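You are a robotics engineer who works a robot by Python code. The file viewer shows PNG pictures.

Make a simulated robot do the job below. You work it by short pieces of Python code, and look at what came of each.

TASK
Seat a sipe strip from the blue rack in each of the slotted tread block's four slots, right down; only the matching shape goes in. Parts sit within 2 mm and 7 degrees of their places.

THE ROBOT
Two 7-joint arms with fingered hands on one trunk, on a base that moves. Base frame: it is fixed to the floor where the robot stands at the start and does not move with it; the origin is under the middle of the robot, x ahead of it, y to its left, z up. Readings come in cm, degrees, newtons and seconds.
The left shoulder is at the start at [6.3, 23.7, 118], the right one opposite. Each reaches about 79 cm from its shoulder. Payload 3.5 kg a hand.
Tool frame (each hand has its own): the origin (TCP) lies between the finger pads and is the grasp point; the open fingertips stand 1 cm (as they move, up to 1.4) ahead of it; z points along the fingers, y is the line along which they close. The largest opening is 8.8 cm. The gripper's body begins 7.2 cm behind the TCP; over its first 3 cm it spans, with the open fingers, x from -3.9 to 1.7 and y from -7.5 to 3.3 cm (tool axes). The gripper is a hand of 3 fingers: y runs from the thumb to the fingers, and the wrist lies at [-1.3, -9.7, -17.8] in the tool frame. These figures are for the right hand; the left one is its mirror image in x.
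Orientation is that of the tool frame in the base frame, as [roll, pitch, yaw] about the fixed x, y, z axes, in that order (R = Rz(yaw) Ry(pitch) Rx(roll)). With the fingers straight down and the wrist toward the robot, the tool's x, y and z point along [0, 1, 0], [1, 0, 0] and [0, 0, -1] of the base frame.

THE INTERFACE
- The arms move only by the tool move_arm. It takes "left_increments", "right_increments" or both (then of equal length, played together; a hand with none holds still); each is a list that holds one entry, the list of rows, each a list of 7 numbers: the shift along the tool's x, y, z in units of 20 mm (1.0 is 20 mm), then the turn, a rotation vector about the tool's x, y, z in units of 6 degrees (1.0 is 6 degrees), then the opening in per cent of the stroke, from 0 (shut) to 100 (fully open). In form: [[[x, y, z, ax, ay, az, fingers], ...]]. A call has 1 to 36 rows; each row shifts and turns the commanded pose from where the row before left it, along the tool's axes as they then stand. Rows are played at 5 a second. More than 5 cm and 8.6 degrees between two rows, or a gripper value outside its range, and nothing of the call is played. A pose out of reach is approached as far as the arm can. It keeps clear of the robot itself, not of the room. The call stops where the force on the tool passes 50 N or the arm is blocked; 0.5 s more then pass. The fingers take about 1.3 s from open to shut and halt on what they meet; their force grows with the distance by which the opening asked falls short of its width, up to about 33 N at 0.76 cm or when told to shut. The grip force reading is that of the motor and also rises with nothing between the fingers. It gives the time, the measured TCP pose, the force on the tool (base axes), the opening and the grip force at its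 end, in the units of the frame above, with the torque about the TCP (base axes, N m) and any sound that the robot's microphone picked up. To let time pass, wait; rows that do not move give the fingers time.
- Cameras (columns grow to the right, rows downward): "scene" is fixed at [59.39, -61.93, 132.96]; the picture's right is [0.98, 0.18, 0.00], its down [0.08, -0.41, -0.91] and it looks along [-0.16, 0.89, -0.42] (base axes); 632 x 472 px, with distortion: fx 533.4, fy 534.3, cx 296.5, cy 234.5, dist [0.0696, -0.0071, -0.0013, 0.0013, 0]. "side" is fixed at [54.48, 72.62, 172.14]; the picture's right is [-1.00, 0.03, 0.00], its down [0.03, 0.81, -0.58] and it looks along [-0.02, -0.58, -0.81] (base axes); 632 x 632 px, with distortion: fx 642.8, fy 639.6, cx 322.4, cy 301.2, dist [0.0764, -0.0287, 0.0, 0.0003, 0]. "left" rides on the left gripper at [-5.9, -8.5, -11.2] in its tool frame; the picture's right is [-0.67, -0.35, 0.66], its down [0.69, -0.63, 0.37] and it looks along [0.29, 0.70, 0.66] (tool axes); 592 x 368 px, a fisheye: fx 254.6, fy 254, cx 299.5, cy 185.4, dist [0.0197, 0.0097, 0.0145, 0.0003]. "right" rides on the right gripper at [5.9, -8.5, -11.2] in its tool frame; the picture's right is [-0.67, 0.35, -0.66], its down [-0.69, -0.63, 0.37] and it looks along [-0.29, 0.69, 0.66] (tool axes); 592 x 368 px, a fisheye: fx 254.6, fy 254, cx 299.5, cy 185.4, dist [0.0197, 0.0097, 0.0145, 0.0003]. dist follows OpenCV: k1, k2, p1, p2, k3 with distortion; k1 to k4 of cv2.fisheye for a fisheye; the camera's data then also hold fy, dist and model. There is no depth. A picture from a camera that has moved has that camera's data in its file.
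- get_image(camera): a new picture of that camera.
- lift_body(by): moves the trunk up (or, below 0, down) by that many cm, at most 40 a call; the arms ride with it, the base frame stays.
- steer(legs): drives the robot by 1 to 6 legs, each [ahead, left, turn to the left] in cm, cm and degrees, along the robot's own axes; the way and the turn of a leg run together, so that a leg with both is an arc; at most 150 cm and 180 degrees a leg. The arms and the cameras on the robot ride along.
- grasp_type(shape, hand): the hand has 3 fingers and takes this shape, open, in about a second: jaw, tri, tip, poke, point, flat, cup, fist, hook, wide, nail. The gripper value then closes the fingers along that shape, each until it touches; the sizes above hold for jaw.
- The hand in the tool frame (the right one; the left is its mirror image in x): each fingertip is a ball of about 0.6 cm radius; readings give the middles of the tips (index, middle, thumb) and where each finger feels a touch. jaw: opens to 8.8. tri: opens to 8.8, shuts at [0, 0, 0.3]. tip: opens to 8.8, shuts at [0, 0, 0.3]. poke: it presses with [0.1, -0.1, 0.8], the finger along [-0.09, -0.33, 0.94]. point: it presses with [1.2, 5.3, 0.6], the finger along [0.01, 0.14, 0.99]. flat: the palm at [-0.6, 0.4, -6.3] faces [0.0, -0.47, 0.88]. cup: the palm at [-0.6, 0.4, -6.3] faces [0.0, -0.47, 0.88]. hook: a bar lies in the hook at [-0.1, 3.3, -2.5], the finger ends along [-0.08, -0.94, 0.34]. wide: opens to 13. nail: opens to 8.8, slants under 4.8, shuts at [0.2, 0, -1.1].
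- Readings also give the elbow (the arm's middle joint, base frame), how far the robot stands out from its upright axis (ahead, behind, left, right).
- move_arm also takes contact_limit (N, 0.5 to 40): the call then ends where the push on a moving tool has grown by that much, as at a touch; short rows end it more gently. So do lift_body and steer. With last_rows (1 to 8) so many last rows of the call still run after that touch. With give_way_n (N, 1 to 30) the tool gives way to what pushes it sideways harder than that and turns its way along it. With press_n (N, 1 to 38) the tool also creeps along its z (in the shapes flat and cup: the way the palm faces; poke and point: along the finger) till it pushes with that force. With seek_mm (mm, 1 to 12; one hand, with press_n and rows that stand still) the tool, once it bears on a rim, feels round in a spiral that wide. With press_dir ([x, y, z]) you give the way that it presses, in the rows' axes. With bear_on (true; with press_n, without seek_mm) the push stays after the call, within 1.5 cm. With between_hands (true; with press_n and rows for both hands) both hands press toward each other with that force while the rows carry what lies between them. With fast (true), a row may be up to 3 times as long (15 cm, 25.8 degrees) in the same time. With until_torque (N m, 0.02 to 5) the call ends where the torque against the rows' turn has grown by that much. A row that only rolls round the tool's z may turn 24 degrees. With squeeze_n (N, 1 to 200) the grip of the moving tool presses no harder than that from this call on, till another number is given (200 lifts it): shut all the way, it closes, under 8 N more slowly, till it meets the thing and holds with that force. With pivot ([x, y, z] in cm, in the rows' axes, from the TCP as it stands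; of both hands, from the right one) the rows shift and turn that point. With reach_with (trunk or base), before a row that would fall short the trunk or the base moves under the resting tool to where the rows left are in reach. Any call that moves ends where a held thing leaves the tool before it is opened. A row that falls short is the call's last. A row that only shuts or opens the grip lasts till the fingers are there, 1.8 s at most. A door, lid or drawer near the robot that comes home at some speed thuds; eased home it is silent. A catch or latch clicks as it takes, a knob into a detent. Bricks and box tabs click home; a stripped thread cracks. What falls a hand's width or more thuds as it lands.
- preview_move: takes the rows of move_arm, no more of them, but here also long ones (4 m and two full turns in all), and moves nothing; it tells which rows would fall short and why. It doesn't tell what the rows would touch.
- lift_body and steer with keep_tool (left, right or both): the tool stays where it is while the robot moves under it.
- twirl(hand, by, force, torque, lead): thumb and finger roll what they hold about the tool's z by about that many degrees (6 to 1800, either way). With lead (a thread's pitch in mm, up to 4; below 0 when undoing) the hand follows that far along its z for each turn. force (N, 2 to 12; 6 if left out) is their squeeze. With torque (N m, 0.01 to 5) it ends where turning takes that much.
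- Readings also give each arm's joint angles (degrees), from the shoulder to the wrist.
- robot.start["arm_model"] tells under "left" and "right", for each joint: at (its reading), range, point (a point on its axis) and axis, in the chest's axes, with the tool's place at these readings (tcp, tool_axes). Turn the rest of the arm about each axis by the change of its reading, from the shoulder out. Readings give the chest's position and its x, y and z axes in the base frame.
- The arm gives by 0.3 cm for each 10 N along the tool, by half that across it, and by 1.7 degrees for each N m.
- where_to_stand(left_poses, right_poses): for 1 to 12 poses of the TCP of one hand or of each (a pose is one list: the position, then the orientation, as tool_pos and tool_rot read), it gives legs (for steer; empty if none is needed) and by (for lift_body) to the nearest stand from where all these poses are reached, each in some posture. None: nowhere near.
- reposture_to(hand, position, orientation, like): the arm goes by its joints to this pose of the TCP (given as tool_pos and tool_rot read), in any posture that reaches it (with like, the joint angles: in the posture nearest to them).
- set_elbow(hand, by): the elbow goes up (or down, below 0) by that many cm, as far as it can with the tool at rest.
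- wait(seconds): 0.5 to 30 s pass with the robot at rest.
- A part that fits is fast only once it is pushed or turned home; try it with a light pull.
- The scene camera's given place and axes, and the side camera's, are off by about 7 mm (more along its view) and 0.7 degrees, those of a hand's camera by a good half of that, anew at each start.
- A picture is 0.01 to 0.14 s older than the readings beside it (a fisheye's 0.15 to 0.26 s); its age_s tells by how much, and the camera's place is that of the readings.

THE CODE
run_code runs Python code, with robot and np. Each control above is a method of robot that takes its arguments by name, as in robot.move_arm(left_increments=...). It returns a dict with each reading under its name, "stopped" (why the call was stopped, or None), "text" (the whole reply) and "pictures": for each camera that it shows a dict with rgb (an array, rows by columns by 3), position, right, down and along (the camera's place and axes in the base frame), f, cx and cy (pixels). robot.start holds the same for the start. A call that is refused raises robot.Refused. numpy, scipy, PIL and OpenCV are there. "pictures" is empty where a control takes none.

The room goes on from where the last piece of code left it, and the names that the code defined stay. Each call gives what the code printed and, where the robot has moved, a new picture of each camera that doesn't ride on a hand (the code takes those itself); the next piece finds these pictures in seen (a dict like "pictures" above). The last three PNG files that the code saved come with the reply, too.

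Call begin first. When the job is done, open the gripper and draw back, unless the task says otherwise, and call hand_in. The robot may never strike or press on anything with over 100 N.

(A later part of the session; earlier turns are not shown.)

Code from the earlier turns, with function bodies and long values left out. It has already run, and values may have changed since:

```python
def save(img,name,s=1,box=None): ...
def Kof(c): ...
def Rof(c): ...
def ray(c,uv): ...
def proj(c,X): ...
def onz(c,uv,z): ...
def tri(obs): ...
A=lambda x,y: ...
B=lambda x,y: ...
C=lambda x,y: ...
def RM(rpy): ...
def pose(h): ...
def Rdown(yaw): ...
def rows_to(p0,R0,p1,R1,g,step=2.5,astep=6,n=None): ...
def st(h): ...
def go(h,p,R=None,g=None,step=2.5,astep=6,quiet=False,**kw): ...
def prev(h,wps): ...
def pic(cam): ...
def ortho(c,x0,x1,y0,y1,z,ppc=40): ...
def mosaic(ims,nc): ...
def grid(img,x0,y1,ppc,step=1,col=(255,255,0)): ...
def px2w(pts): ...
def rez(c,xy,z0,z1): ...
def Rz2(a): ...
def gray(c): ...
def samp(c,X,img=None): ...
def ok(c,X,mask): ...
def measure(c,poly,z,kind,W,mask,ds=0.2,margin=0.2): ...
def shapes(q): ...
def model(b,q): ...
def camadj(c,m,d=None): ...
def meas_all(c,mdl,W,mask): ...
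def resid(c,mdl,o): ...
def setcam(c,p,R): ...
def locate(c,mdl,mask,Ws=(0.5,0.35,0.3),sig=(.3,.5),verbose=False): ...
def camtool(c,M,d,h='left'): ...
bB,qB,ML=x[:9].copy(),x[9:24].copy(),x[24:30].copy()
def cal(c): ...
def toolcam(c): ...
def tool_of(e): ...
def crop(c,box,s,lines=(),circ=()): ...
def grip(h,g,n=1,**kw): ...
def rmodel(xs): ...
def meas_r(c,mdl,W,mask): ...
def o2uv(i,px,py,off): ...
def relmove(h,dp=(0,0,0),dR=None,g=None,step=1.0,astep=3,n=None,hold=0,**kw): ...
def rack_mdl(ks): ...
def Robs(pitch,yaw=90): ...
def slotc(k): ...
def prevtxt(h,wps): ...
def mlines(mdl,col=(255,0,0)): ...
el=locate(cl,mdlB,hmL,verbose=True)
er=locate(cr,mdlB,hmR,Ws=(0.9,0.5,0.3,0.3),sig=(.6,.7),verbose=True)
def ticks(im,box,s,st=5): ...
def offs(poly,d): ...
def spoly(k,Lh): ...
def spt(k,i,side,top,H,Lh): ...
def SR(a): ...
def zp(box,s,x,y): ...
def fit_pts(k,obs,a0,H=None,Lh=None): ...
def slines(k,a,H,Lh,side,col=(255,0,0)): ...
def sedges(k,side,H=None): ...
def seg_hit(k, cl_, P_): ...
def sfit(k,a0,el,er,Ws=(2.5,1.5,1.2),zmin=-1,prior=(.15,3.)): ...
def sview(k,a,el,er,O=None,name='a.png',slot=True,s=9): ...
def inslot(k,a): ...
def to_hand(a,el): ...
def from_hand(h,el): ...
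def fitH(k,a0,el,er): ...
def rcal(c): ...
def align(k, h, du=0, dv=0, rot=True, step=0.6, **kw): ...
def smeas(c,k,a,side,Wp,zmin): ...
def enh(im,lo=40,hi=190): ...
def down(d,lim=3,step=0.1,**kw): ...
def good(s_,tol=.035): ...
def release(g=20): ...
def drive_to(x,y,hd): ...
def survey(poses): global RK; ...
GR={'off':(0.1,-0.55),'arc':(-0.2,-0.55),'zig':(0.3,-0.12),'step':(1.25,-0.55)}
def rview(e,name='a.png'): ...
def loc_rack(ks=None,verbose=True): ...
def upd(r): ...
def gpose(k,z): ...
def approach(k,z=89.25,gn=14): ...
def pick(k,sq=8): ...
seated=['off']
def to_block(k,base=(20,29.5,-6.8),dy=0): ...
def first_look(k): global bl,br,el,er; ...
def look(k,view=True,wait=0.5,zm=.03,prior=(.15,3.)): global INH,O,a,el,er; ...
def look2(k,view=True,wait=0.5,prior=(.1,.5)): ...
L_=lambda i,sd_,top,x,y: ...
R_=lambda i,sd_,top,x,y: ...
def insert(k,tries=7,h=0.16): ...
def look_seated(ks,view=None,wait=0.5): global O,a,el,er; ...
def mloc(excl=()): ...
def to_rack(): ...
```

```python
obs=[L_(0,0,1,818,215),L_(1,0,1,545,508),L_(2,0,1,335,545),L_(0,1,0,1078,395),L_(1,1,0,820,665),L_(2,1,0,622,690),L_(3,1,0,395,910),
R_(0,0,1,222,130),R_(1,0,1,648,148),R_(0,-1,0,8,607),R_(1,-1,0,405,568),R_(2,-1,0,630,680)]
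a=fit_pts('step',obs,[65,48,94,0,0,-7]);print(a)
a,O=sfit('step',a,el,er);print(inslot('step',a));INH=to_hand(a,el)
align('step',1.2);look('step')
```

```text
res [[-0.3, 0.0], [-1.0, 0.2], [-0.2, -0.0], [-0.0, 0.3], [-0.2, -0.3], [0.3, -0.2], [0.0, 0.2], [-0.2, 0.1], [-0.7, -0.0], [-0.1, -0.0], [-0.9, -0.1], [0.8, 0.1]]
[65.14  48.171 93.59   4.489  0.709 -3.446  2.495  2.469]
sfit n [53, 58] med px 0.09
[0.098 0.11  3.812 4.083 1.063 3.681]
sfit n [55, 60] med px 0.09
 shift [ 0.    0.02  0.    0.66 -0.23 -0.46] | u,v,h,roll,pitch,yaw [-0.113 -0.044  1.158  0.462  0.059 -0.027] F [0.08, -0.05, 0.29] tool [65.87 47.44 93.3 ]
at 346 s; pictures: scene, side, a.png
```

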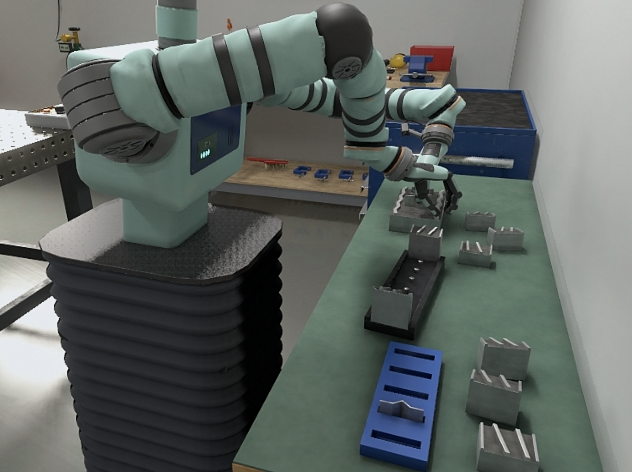

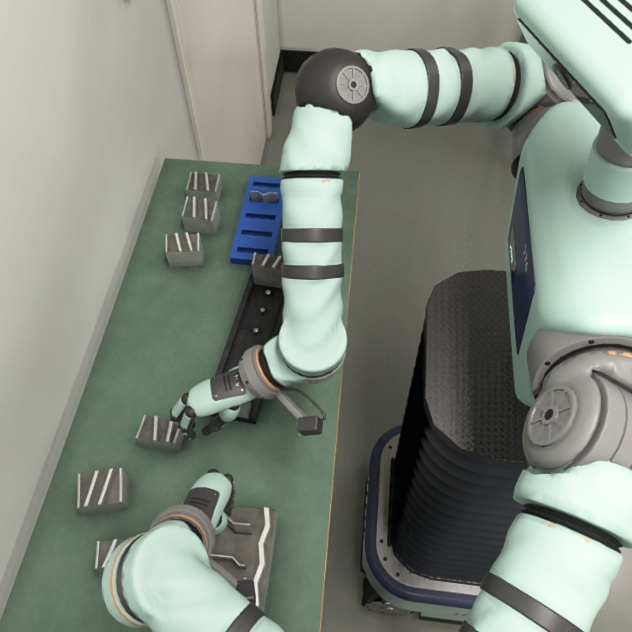

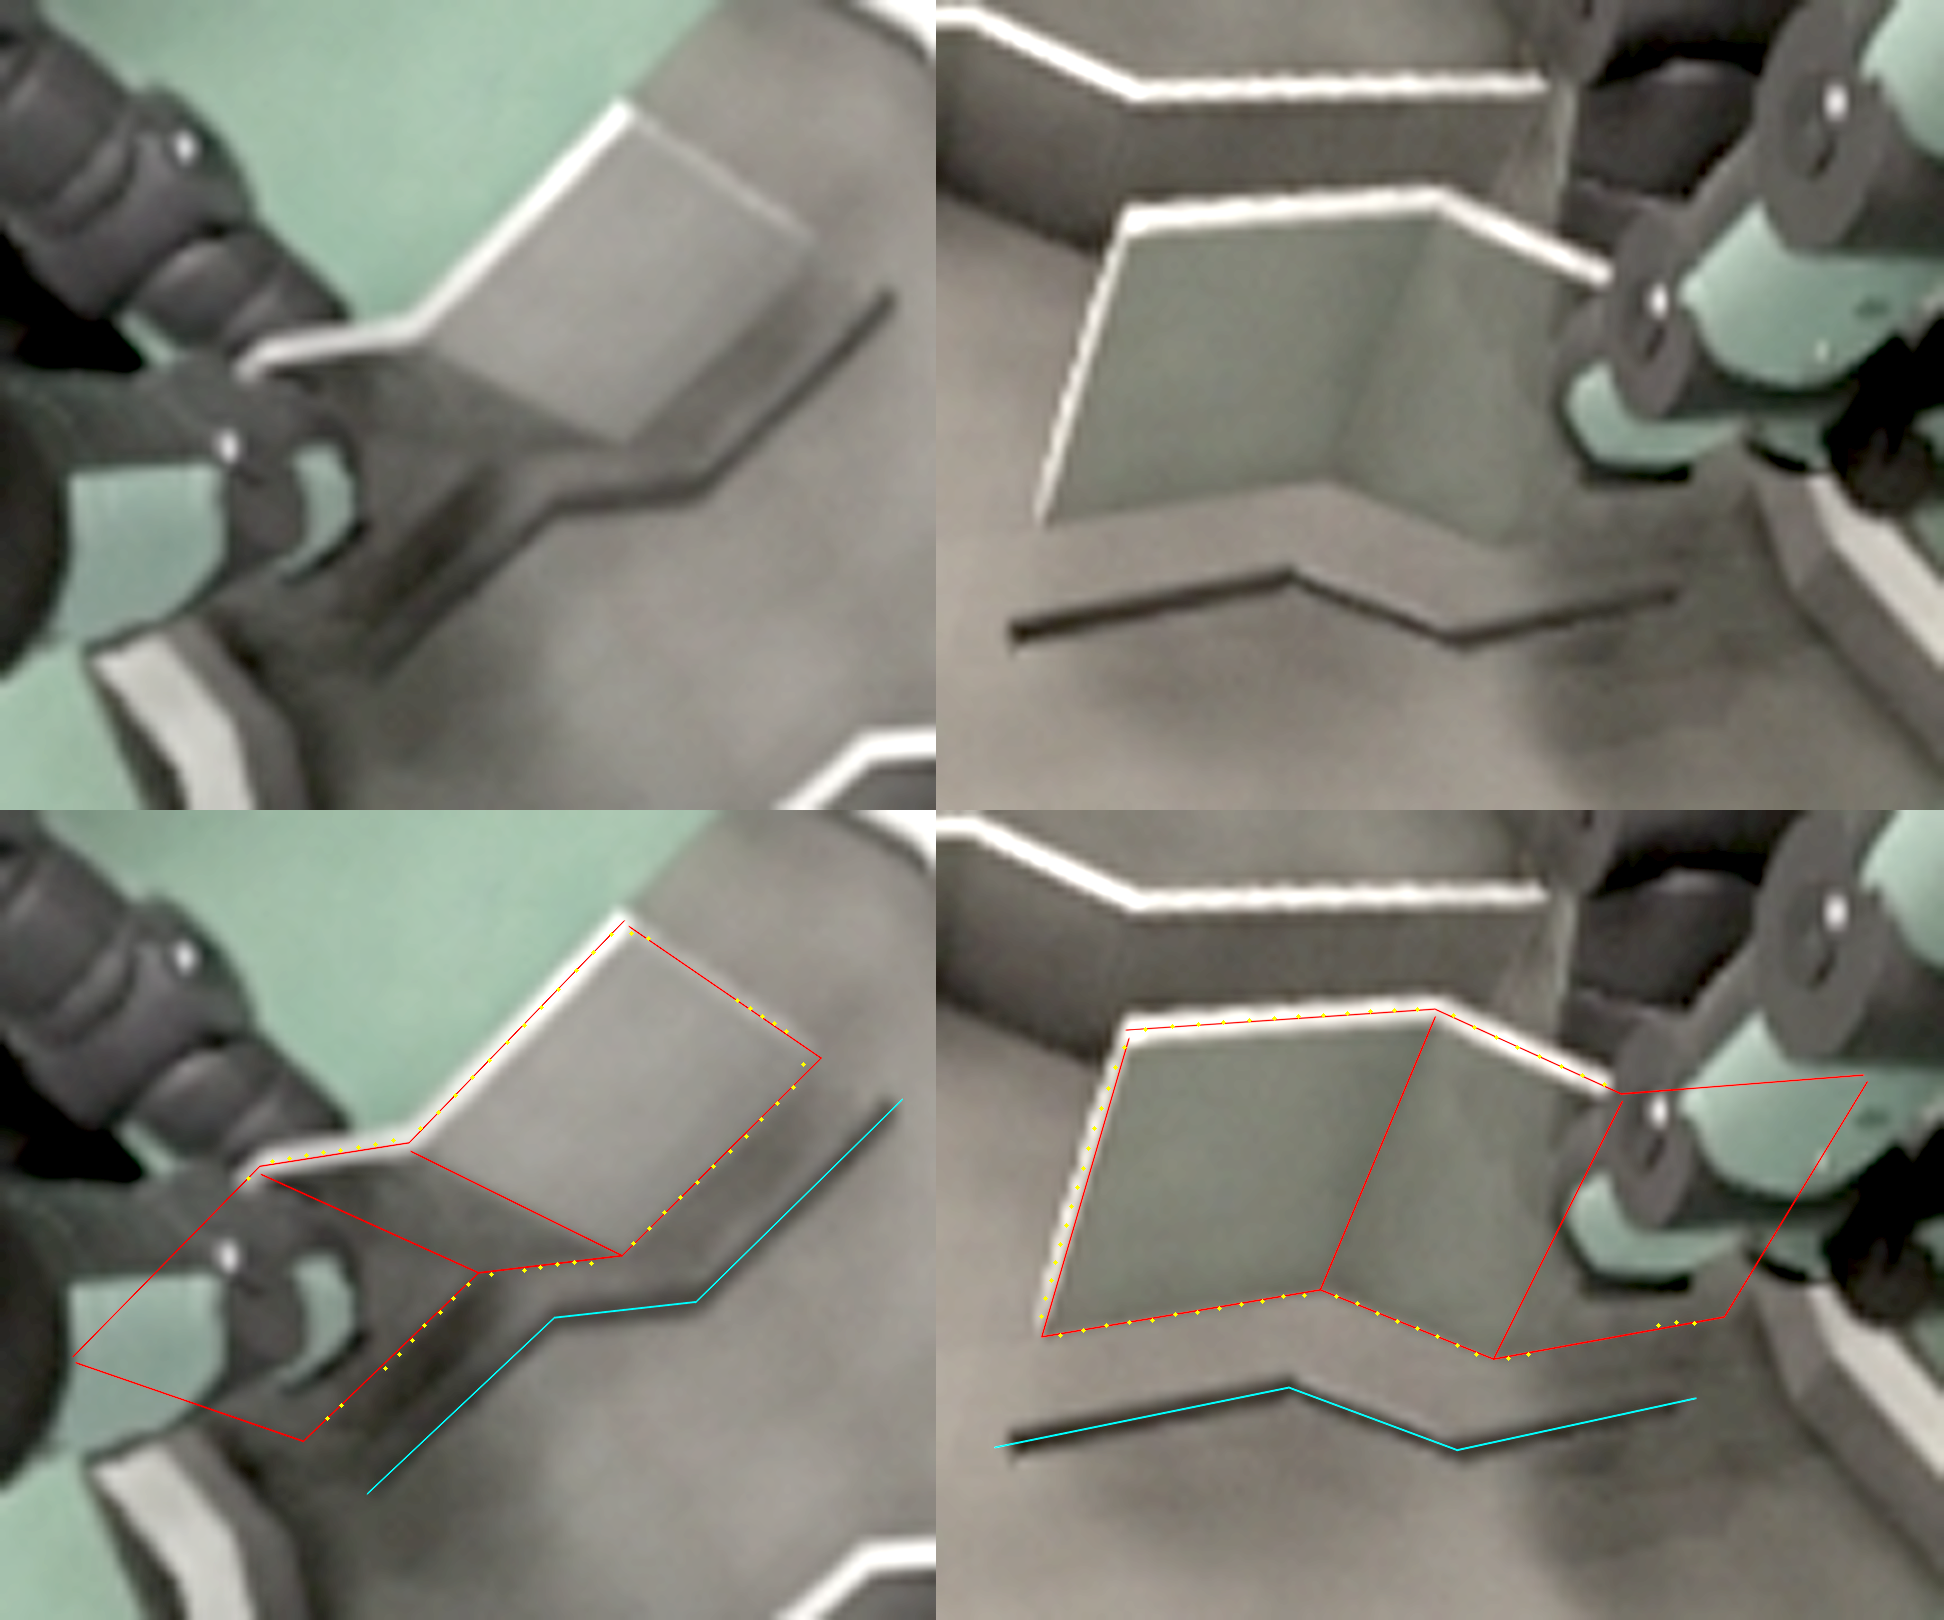

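```python
align('step',0.9);look('step',view=False)
s_=insert('step')
```

```text
sfit n [57, 58] med px 0.08
 shift [-0.04 -0.03  0.01  0.52 -0.3   0.53] | u,v,h,roll,pitch,yaw [-0.119  0.001  0.945  0.426 -0.342  0.509] F [0.15, 0.04, -0.24] tool [65.91 47.53 93.08]
sfit n [27, 30] med px 0.05
 shift [-0.    0.01  0.    0.35  0.01  0.  ] | u,v,h,roll,pitch,yaw [ 0.158  0.086  0.196  0.66  -0.309  0.011] F [-0.07, 0.21, 0.04] tool [66.19 47.57 92.34]
sfit n [22, 30] med px 0.05
 shift [ 0.   -0.   -0.   -0.02 -0.28  0.32] | u,v,h,roll,pitch,yaw [-0.018 -0.055  0.118  0.016 -0.168  0.33 ] F [-0.04, -0.11, -0.1] tool [66.02 47.48 92.26]
sfit n [22, 29] med px 0.05
 shift [ 0.03  0.02 -0.04 -0.09 -0.7   0.02] | u,v,h,roll,pitch,yaw [ 0.083  0.009  0.143 -0.223 -0.781 -0.161] F [-0.18, -0.33, 0.24] tool [66.09 47.51 92.32]
sfit n [21, 30] med px 0.06
 shift [ 0.02  0.05  0.02  0.05  0.38 -1.13] | u,v,h,roll,pitch,yaw [-0.017  0.095  0.218 -0.018  0.581 -1.318] F [-0.16, -0.28, 0.14] tool [66.03 47.54 92.35]
sfit n [21, 28] med px 0.05
 shift [-0.   -0.   -0.01  0.04  0.09  0.03] | u,v,h,roll,pitch,yaw [ 0.05   0.013  0.156 -0.158 -0.056 -0.058] F [0.18, -0.01, -0.25] tool [66.07 47.49 92.31]
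sfit n [21, 29] med px 0.05
 shift [-0.    0.01  0.01  0.02  0.01 -0.05] | u,v,h,roll,pitch,yaw [-0.047  0.065  0.183 -0.103 -0.061 -0.112] F [-0.53, -0.17, -0.27] tool [65.98 47.54 92.33]
sfit n [20, 30] med px 0.05
 shift [-0.    0.    0.    0.02 -0.02  0.02] | u,v,h,roll,pitch,yaw [-0.036 -0.051  0.122  0.371  0.129  0.393] F [-0.06, -0.38, -0.26] tool [65.99 47.41 92.26]
at 354 s; pictures: scene, side, a.png
```

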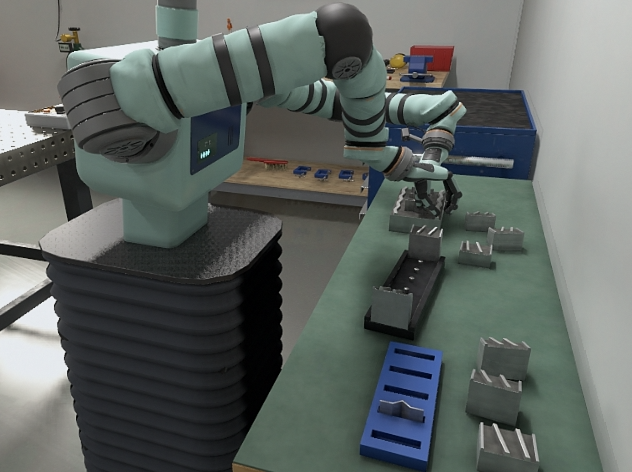

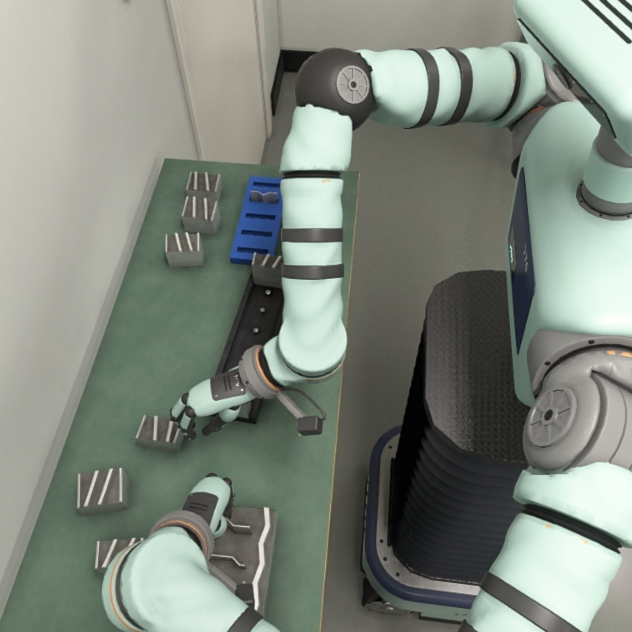

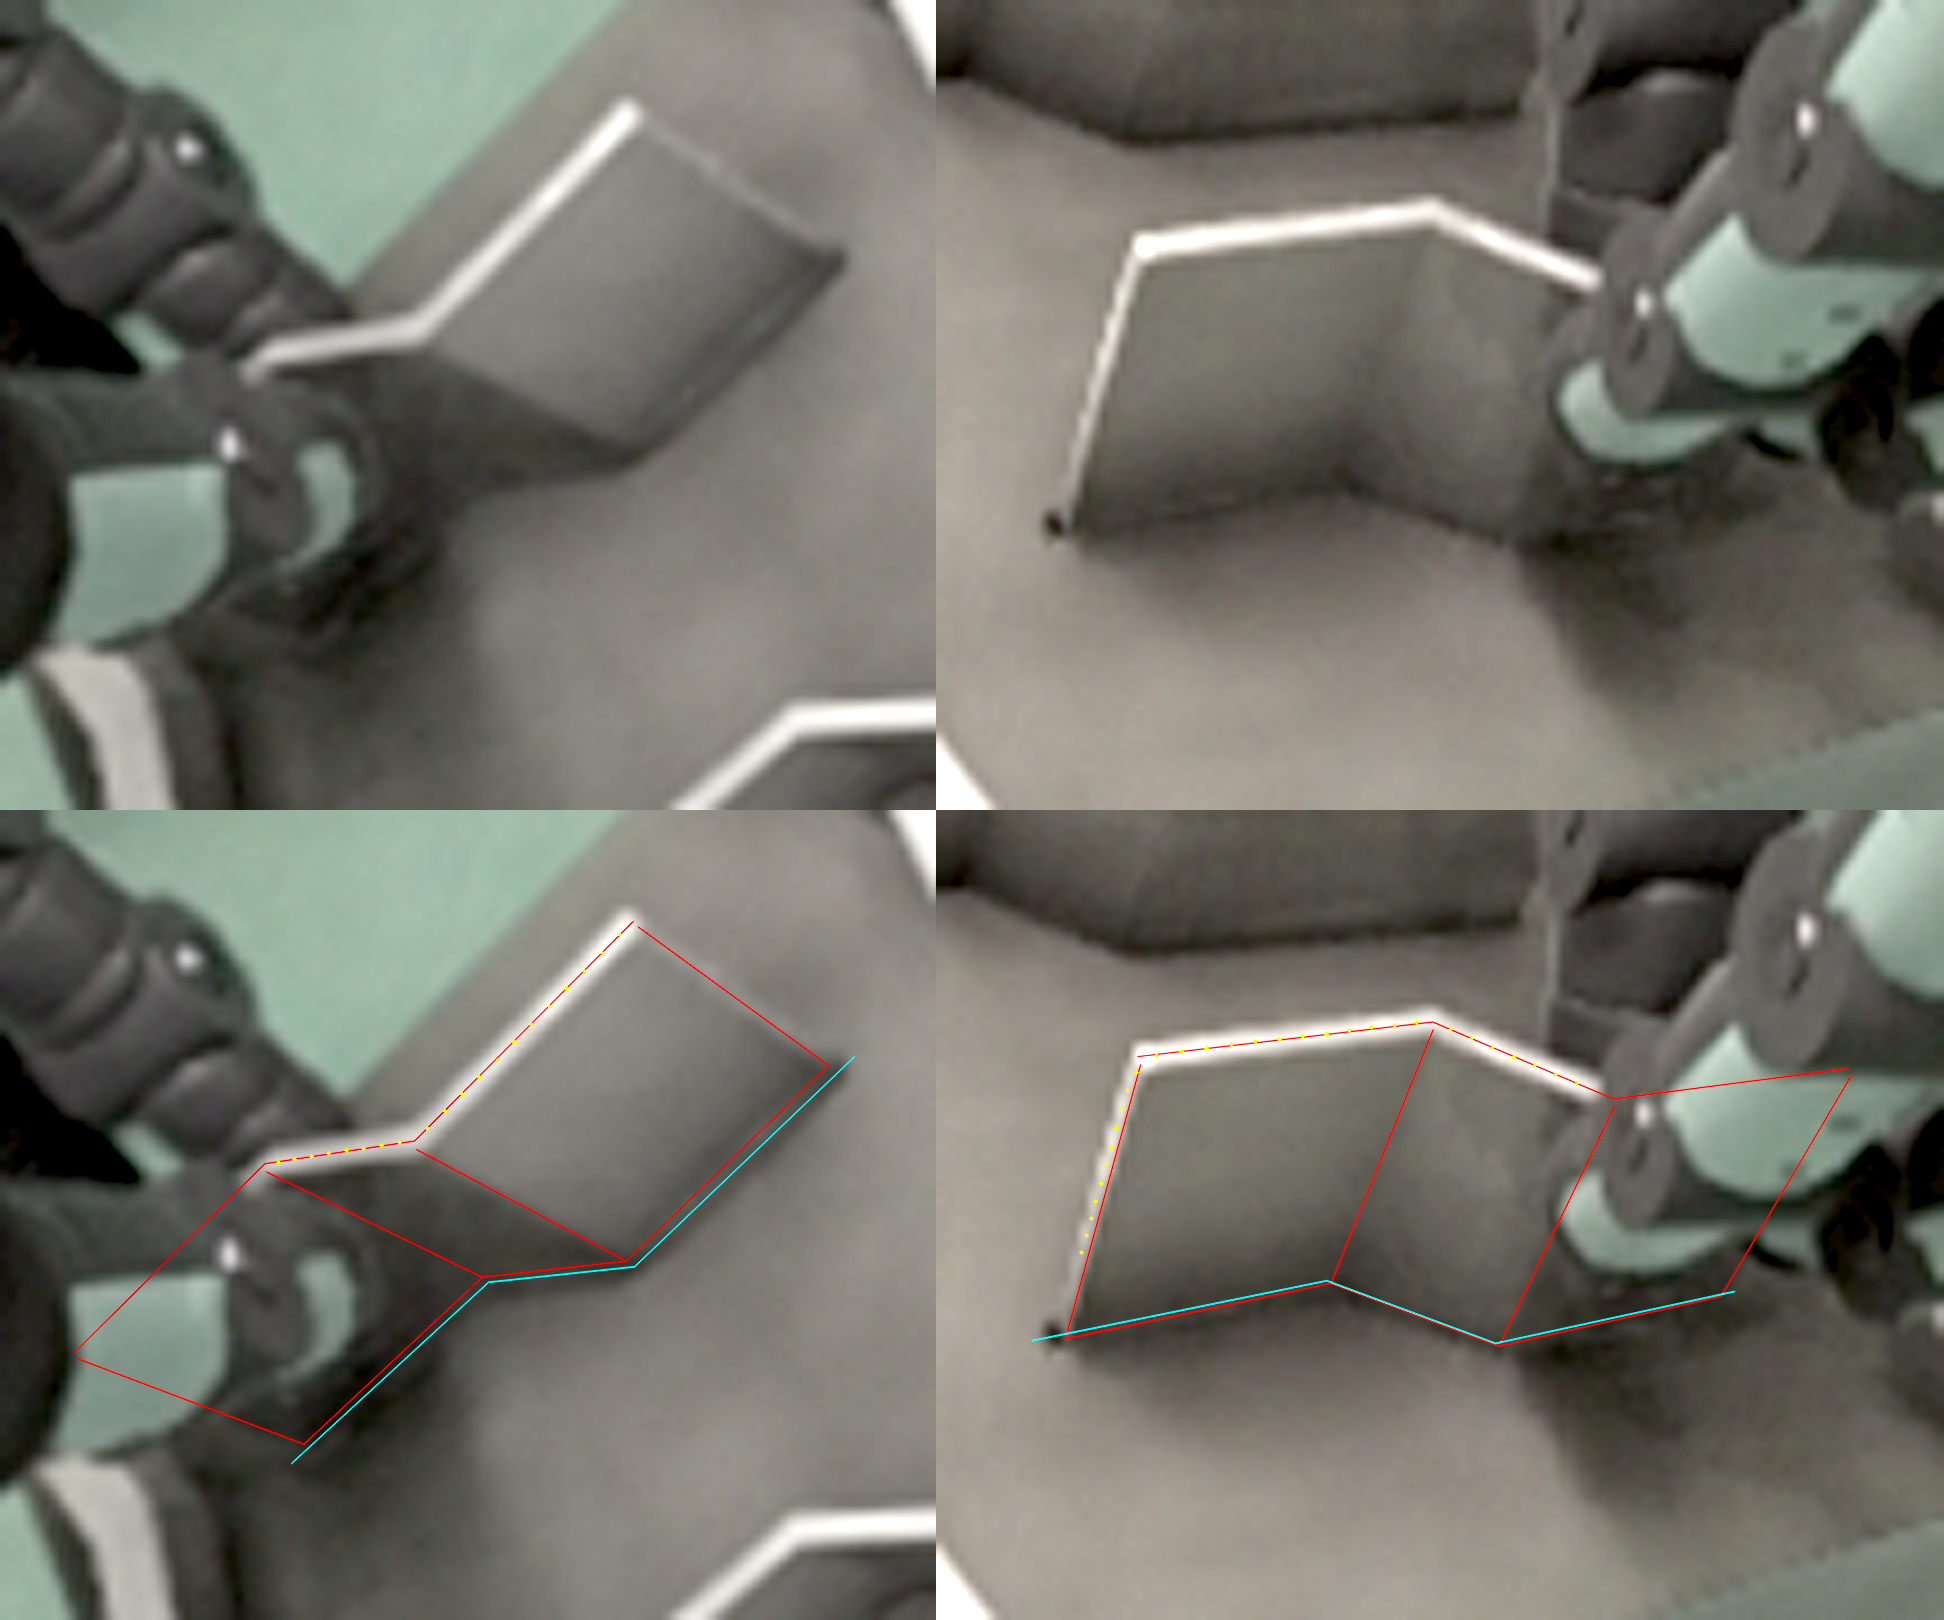

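```python
for i in range(7):
    d=-0.5*Rz2(bB[2])@s_[:2]
    if abs(s_[5])>.6 or abs(s_[4])>1.2: align('step',0.16)
    else: relmove('left',(d[0],d[1],0.5*(0.16-s_[2])))
    s_=look2('step',view=False)
    if good(s_): break
if good(s_): down(0.6);s_=look2('step')
```

```text
sfit n [20, 30] med px 0.04
 shift [-0.   -0.   -0.    0.    0.    0.02] | u,v,h,roll,pitch,yaw [-0.035 -0.051  0.121  0.369  0.124  0.413] F [-0.21, 0.29, -0.21] tool [65.99 47.41 92.27]
sfit n [20, 29] med px 0.04
 shift [-0.   -0.   -0.   -0.    0.02 -0.04] | u,v,h,roll,pitch,yaw [-0.038 -0.052  0.119  0.368  0.155  0.376] F [0.23, -0.02, -0.33] tool [65.99 47.41 92.26]
sfit n [20, 29] med px 0.05
 shift [-0.    0.   -0.   -0.01  0.02  0.02] | u,v,h,roll,pitch,yaw [-0.038 -0.051  0.118  0.354  0.174  0.398] F [-0.24, -0.11, -0.42] tool [65.99 47.42 92.26]
sfit n [20, 29] med px 0.04
 shift [ 0.   -0.    0.   -0.01 -0.02  0.01] | u,v,h,roll,pitch,yaw [-0.037 -0.052  0.12   0.341  0.15   0.404] F [-0.05, 0.04, -0.02] tool [65.99 47.41 92.27]
sfit n [21, 30] med px 0.05
 shift [ 0.01  0.    0.    0.06 -0.04 -0.04] | u,v,h,roll,pitch,yaw [0.002 0.083 0.168 0.378 0.115 0.361] F [-0.13, 0.27, 0.12] tool [66.04 47.54 92.31]
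sfit n [21, 32] med px 0.06
 shift [ 0.    0.   -0.    0.03  0.02  0.01] | u,v,h,roll,pitch,yaw [0.048 0.056 0.188 0.404 0.122 0.366] F [0.09, -0.43, 0.16] tool [66.08 47.51 92.34]
sfit n [20, 29] med px 0.05
 shift [-0.    0.   -0.    0.03 -0.    0.02] | u,v,h,roll,pitch,yaw [0.045 0.059 0.188 0.436 0.122 0.384] F [-0.56, -0.04, 0.05] tool [66.08 47.51 92.34]
at 360 s; pictures: scene, side
```

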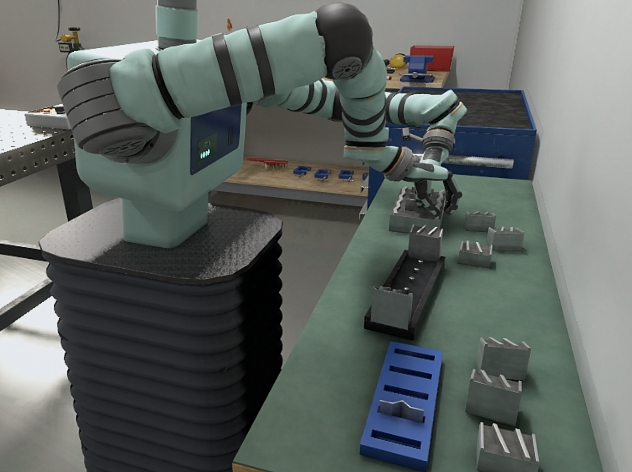

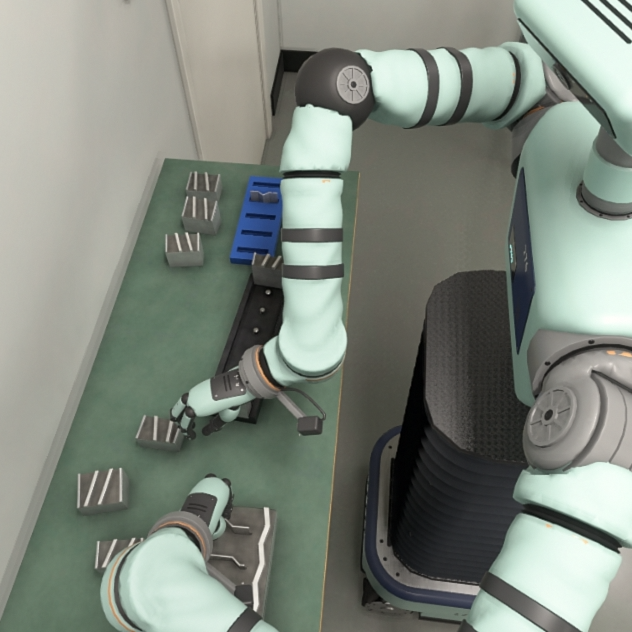

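```python
s_=insert('step',tries=12)
```

```text
sfit n [21, 31] med px 0.05
 shift [ 0.   -0.    0.   -0.   -0.03 -0.03] | u,v,h,roll,pitch,yaw [ 0.048 -0.055  0.135 -0.09   0.001 -0.146] F [0.38, 0.26, -0.26] tool [66.06 47.41 92.29]
sfit n [20, 29] med px 0.04
 shift [-0.    0.    0.   -0.02 -0.    0.01] | u,v,h,roll,pitch,yaw [-0.073 -0.083  0.086 -0.115  0.012 -0.123] F [0.11, 0.13, -0.11] tool [65.94 47.4  92.24]
sfit n [23, 30] med px 0.05
 shift [-0.   -0.   -0.    0.02  0.08  0.02] | u,v,h,roll,pitch,yaw [ 0.005  0.112  0.208 -0.166  0.046 -0.11 ] F [0.26, -0.06, -0.35] tool [66.04 47.59 92.36]
sfit n [25, 30] med px 0.05
 shift [ 0.02  0.02  0.03  0.03  0.07 -0.56] | u,v,h,roll,pitch,yaw [-0.083  0.024  0.173  0.303  0.062 -0.258] F [0.01, 0.05, 0.03] tool [65.92 47.48 92.3 ]
sfit n [27, 30] med px 0.05
 shift [-0.    0.   -0.    0.12  0.06 -0.09] | u,v,h,roll,pitch,yaw [ 0.016  0.013  0.228 -0.016  0.164  0.004] F [-0.35, -0.19, -0.44] tool [66.03 47.47 92.36]
down: None [66.15, 47.51, 91.78] [-0.8, 0.4, 0.3] 
sfit n [20, 28] med px 0.05
 shift [-0.06  0.02  0.04  0.24  1.55  0.05] | u,v,h,roll,pitch,yaw [ 0.056 -0.033 -0.35   0.229  1.713  0.047] F [-0.03, 0.27, -0.42] tool [66.13 47.41 91.75]
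at 368 s; pictures: scene, side, a.png
```

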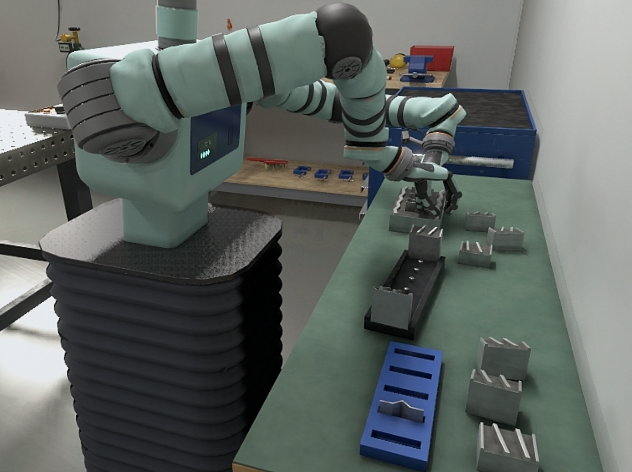

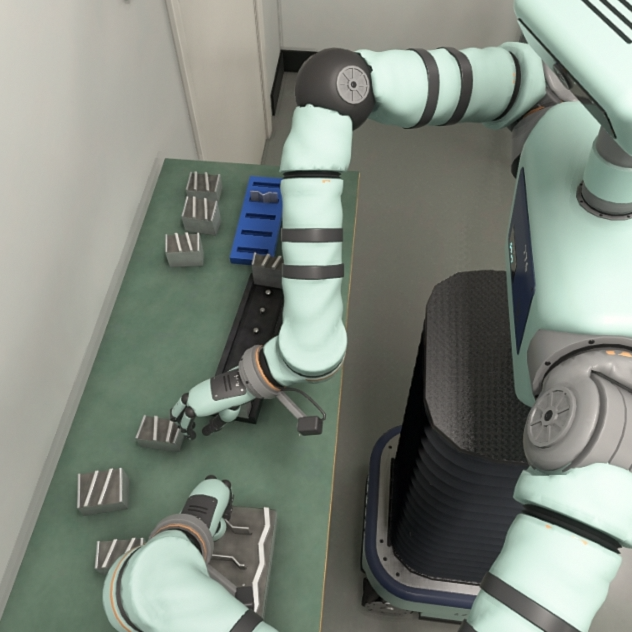

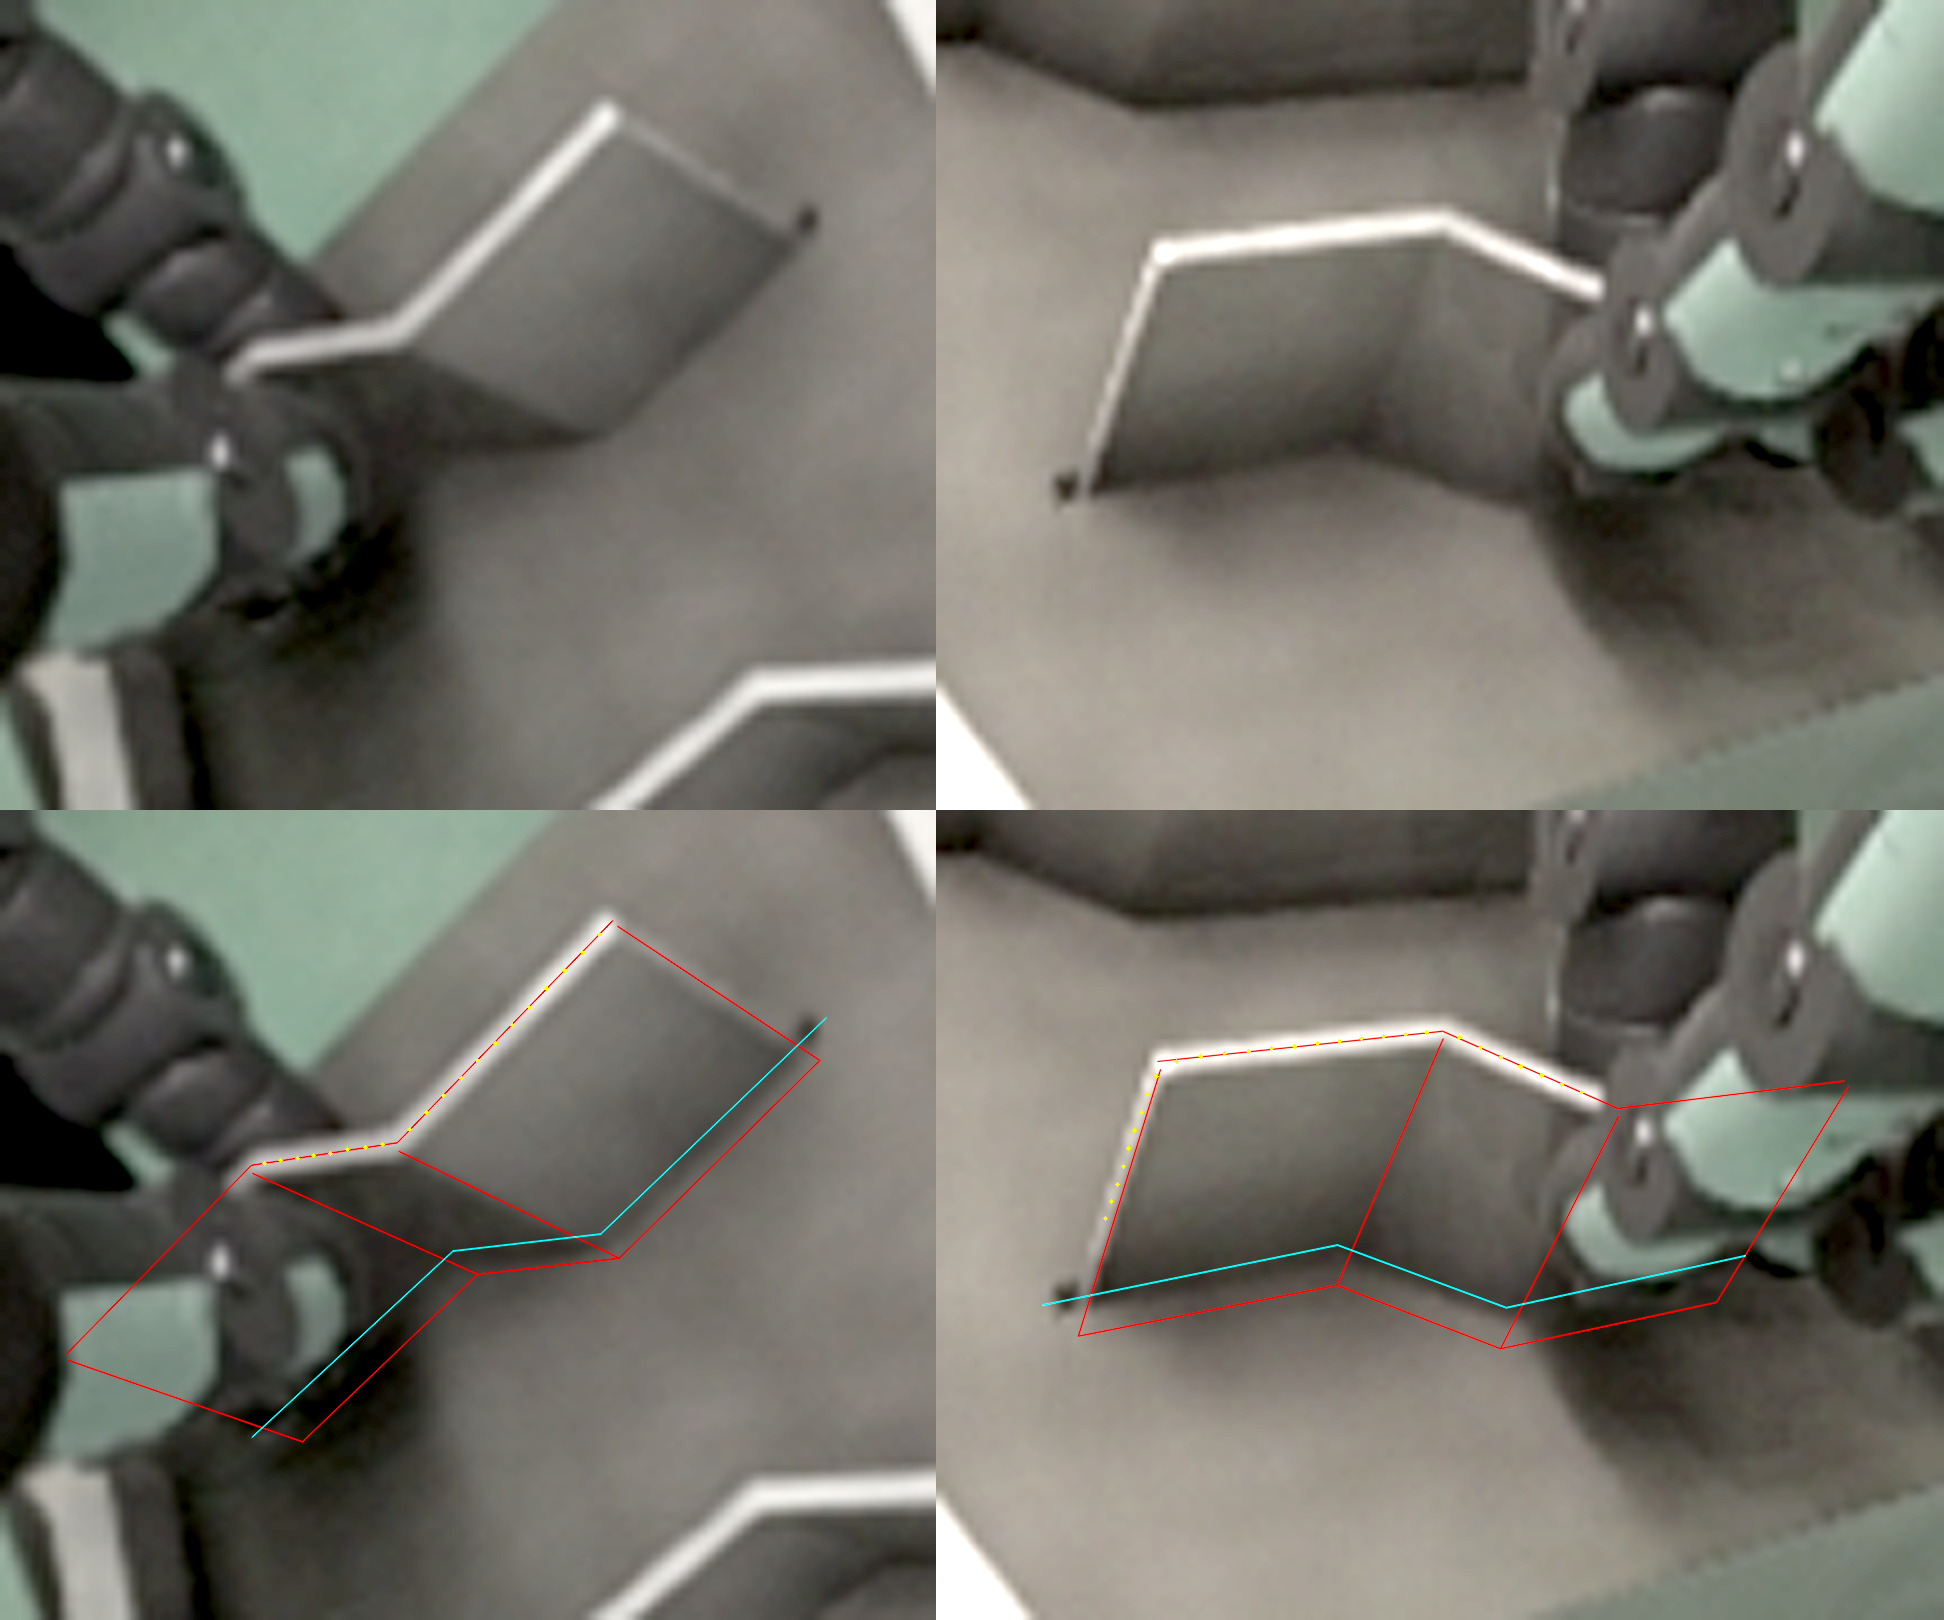

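```python
align('step',-0.55,step=0.1,contact_limit=3);s_=look2('step',view=False)
down(0.65,lim=4);s_=look2('step',view=False)
if s_[2]<-0.88:
    release();seated.append('step');relmove('left',(3,2,1));look_seated(seated,'step')
else: sview('step',a,el,er,O)
```

```text
sfit n [20, 24] med px 0.04
 shift [ 0.04  0.   -0.02  0.02 -1.08  0.03] | u,v,h,roll,pitch,yaw [ 0.06  -0.015 -0.597  0.197 -1.105  0.061] F [-0.18, 0.1, -0.28] tool [66.02 47.43 91.56]
down: stopped in row 7 (left hand): the force on the tool changed by as much as was asked; the commanded pose now lies on the row's line, as far along as the tool got [66.06, 47.6, 91.14] [-0.5, -0.4, 0.4] 
sfit n [20, 22] med px 0.05
 shift [-0.02 -0.01  0.05  0.09  1.13  0.02] | u,v,h,roll,pitch,yaw [-0.008  0.043 -0.978  0.292  0.063  0.089] F [0.26, -0.47, 0.57] tool [65.99 47.5  91.12]
left pos [65.95, 47.42, 95.17] rot [174.3, -2.2, -9.8] F [-0.5, -0.6, -0.3] T [0.01, 0.03, 0.01] w 1.77 gf 0.0 stop None
sfit n [32, 33] med px 0.04
off [-0.014  0.018 -0.968  0.165  0.004 -0.065] top over block 1.51
sfit n [37, 41] med px 0.05
zig [-0.003  0.021 -0.969  0.667  0.157 -0.046] top over block 1.51
sfit n [30, 21] med px 0.05
arc [-0.036 -0.025 -0.964 -0.689 -0.21  -0.412] top over block 1.52
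sfit n [32, 34] med px 0.04
step [-0.004  0.025 -0.968  0.409 -0.037  0.016] top over block 1.51
at 377 s; pictures: scene, side, a.png
```

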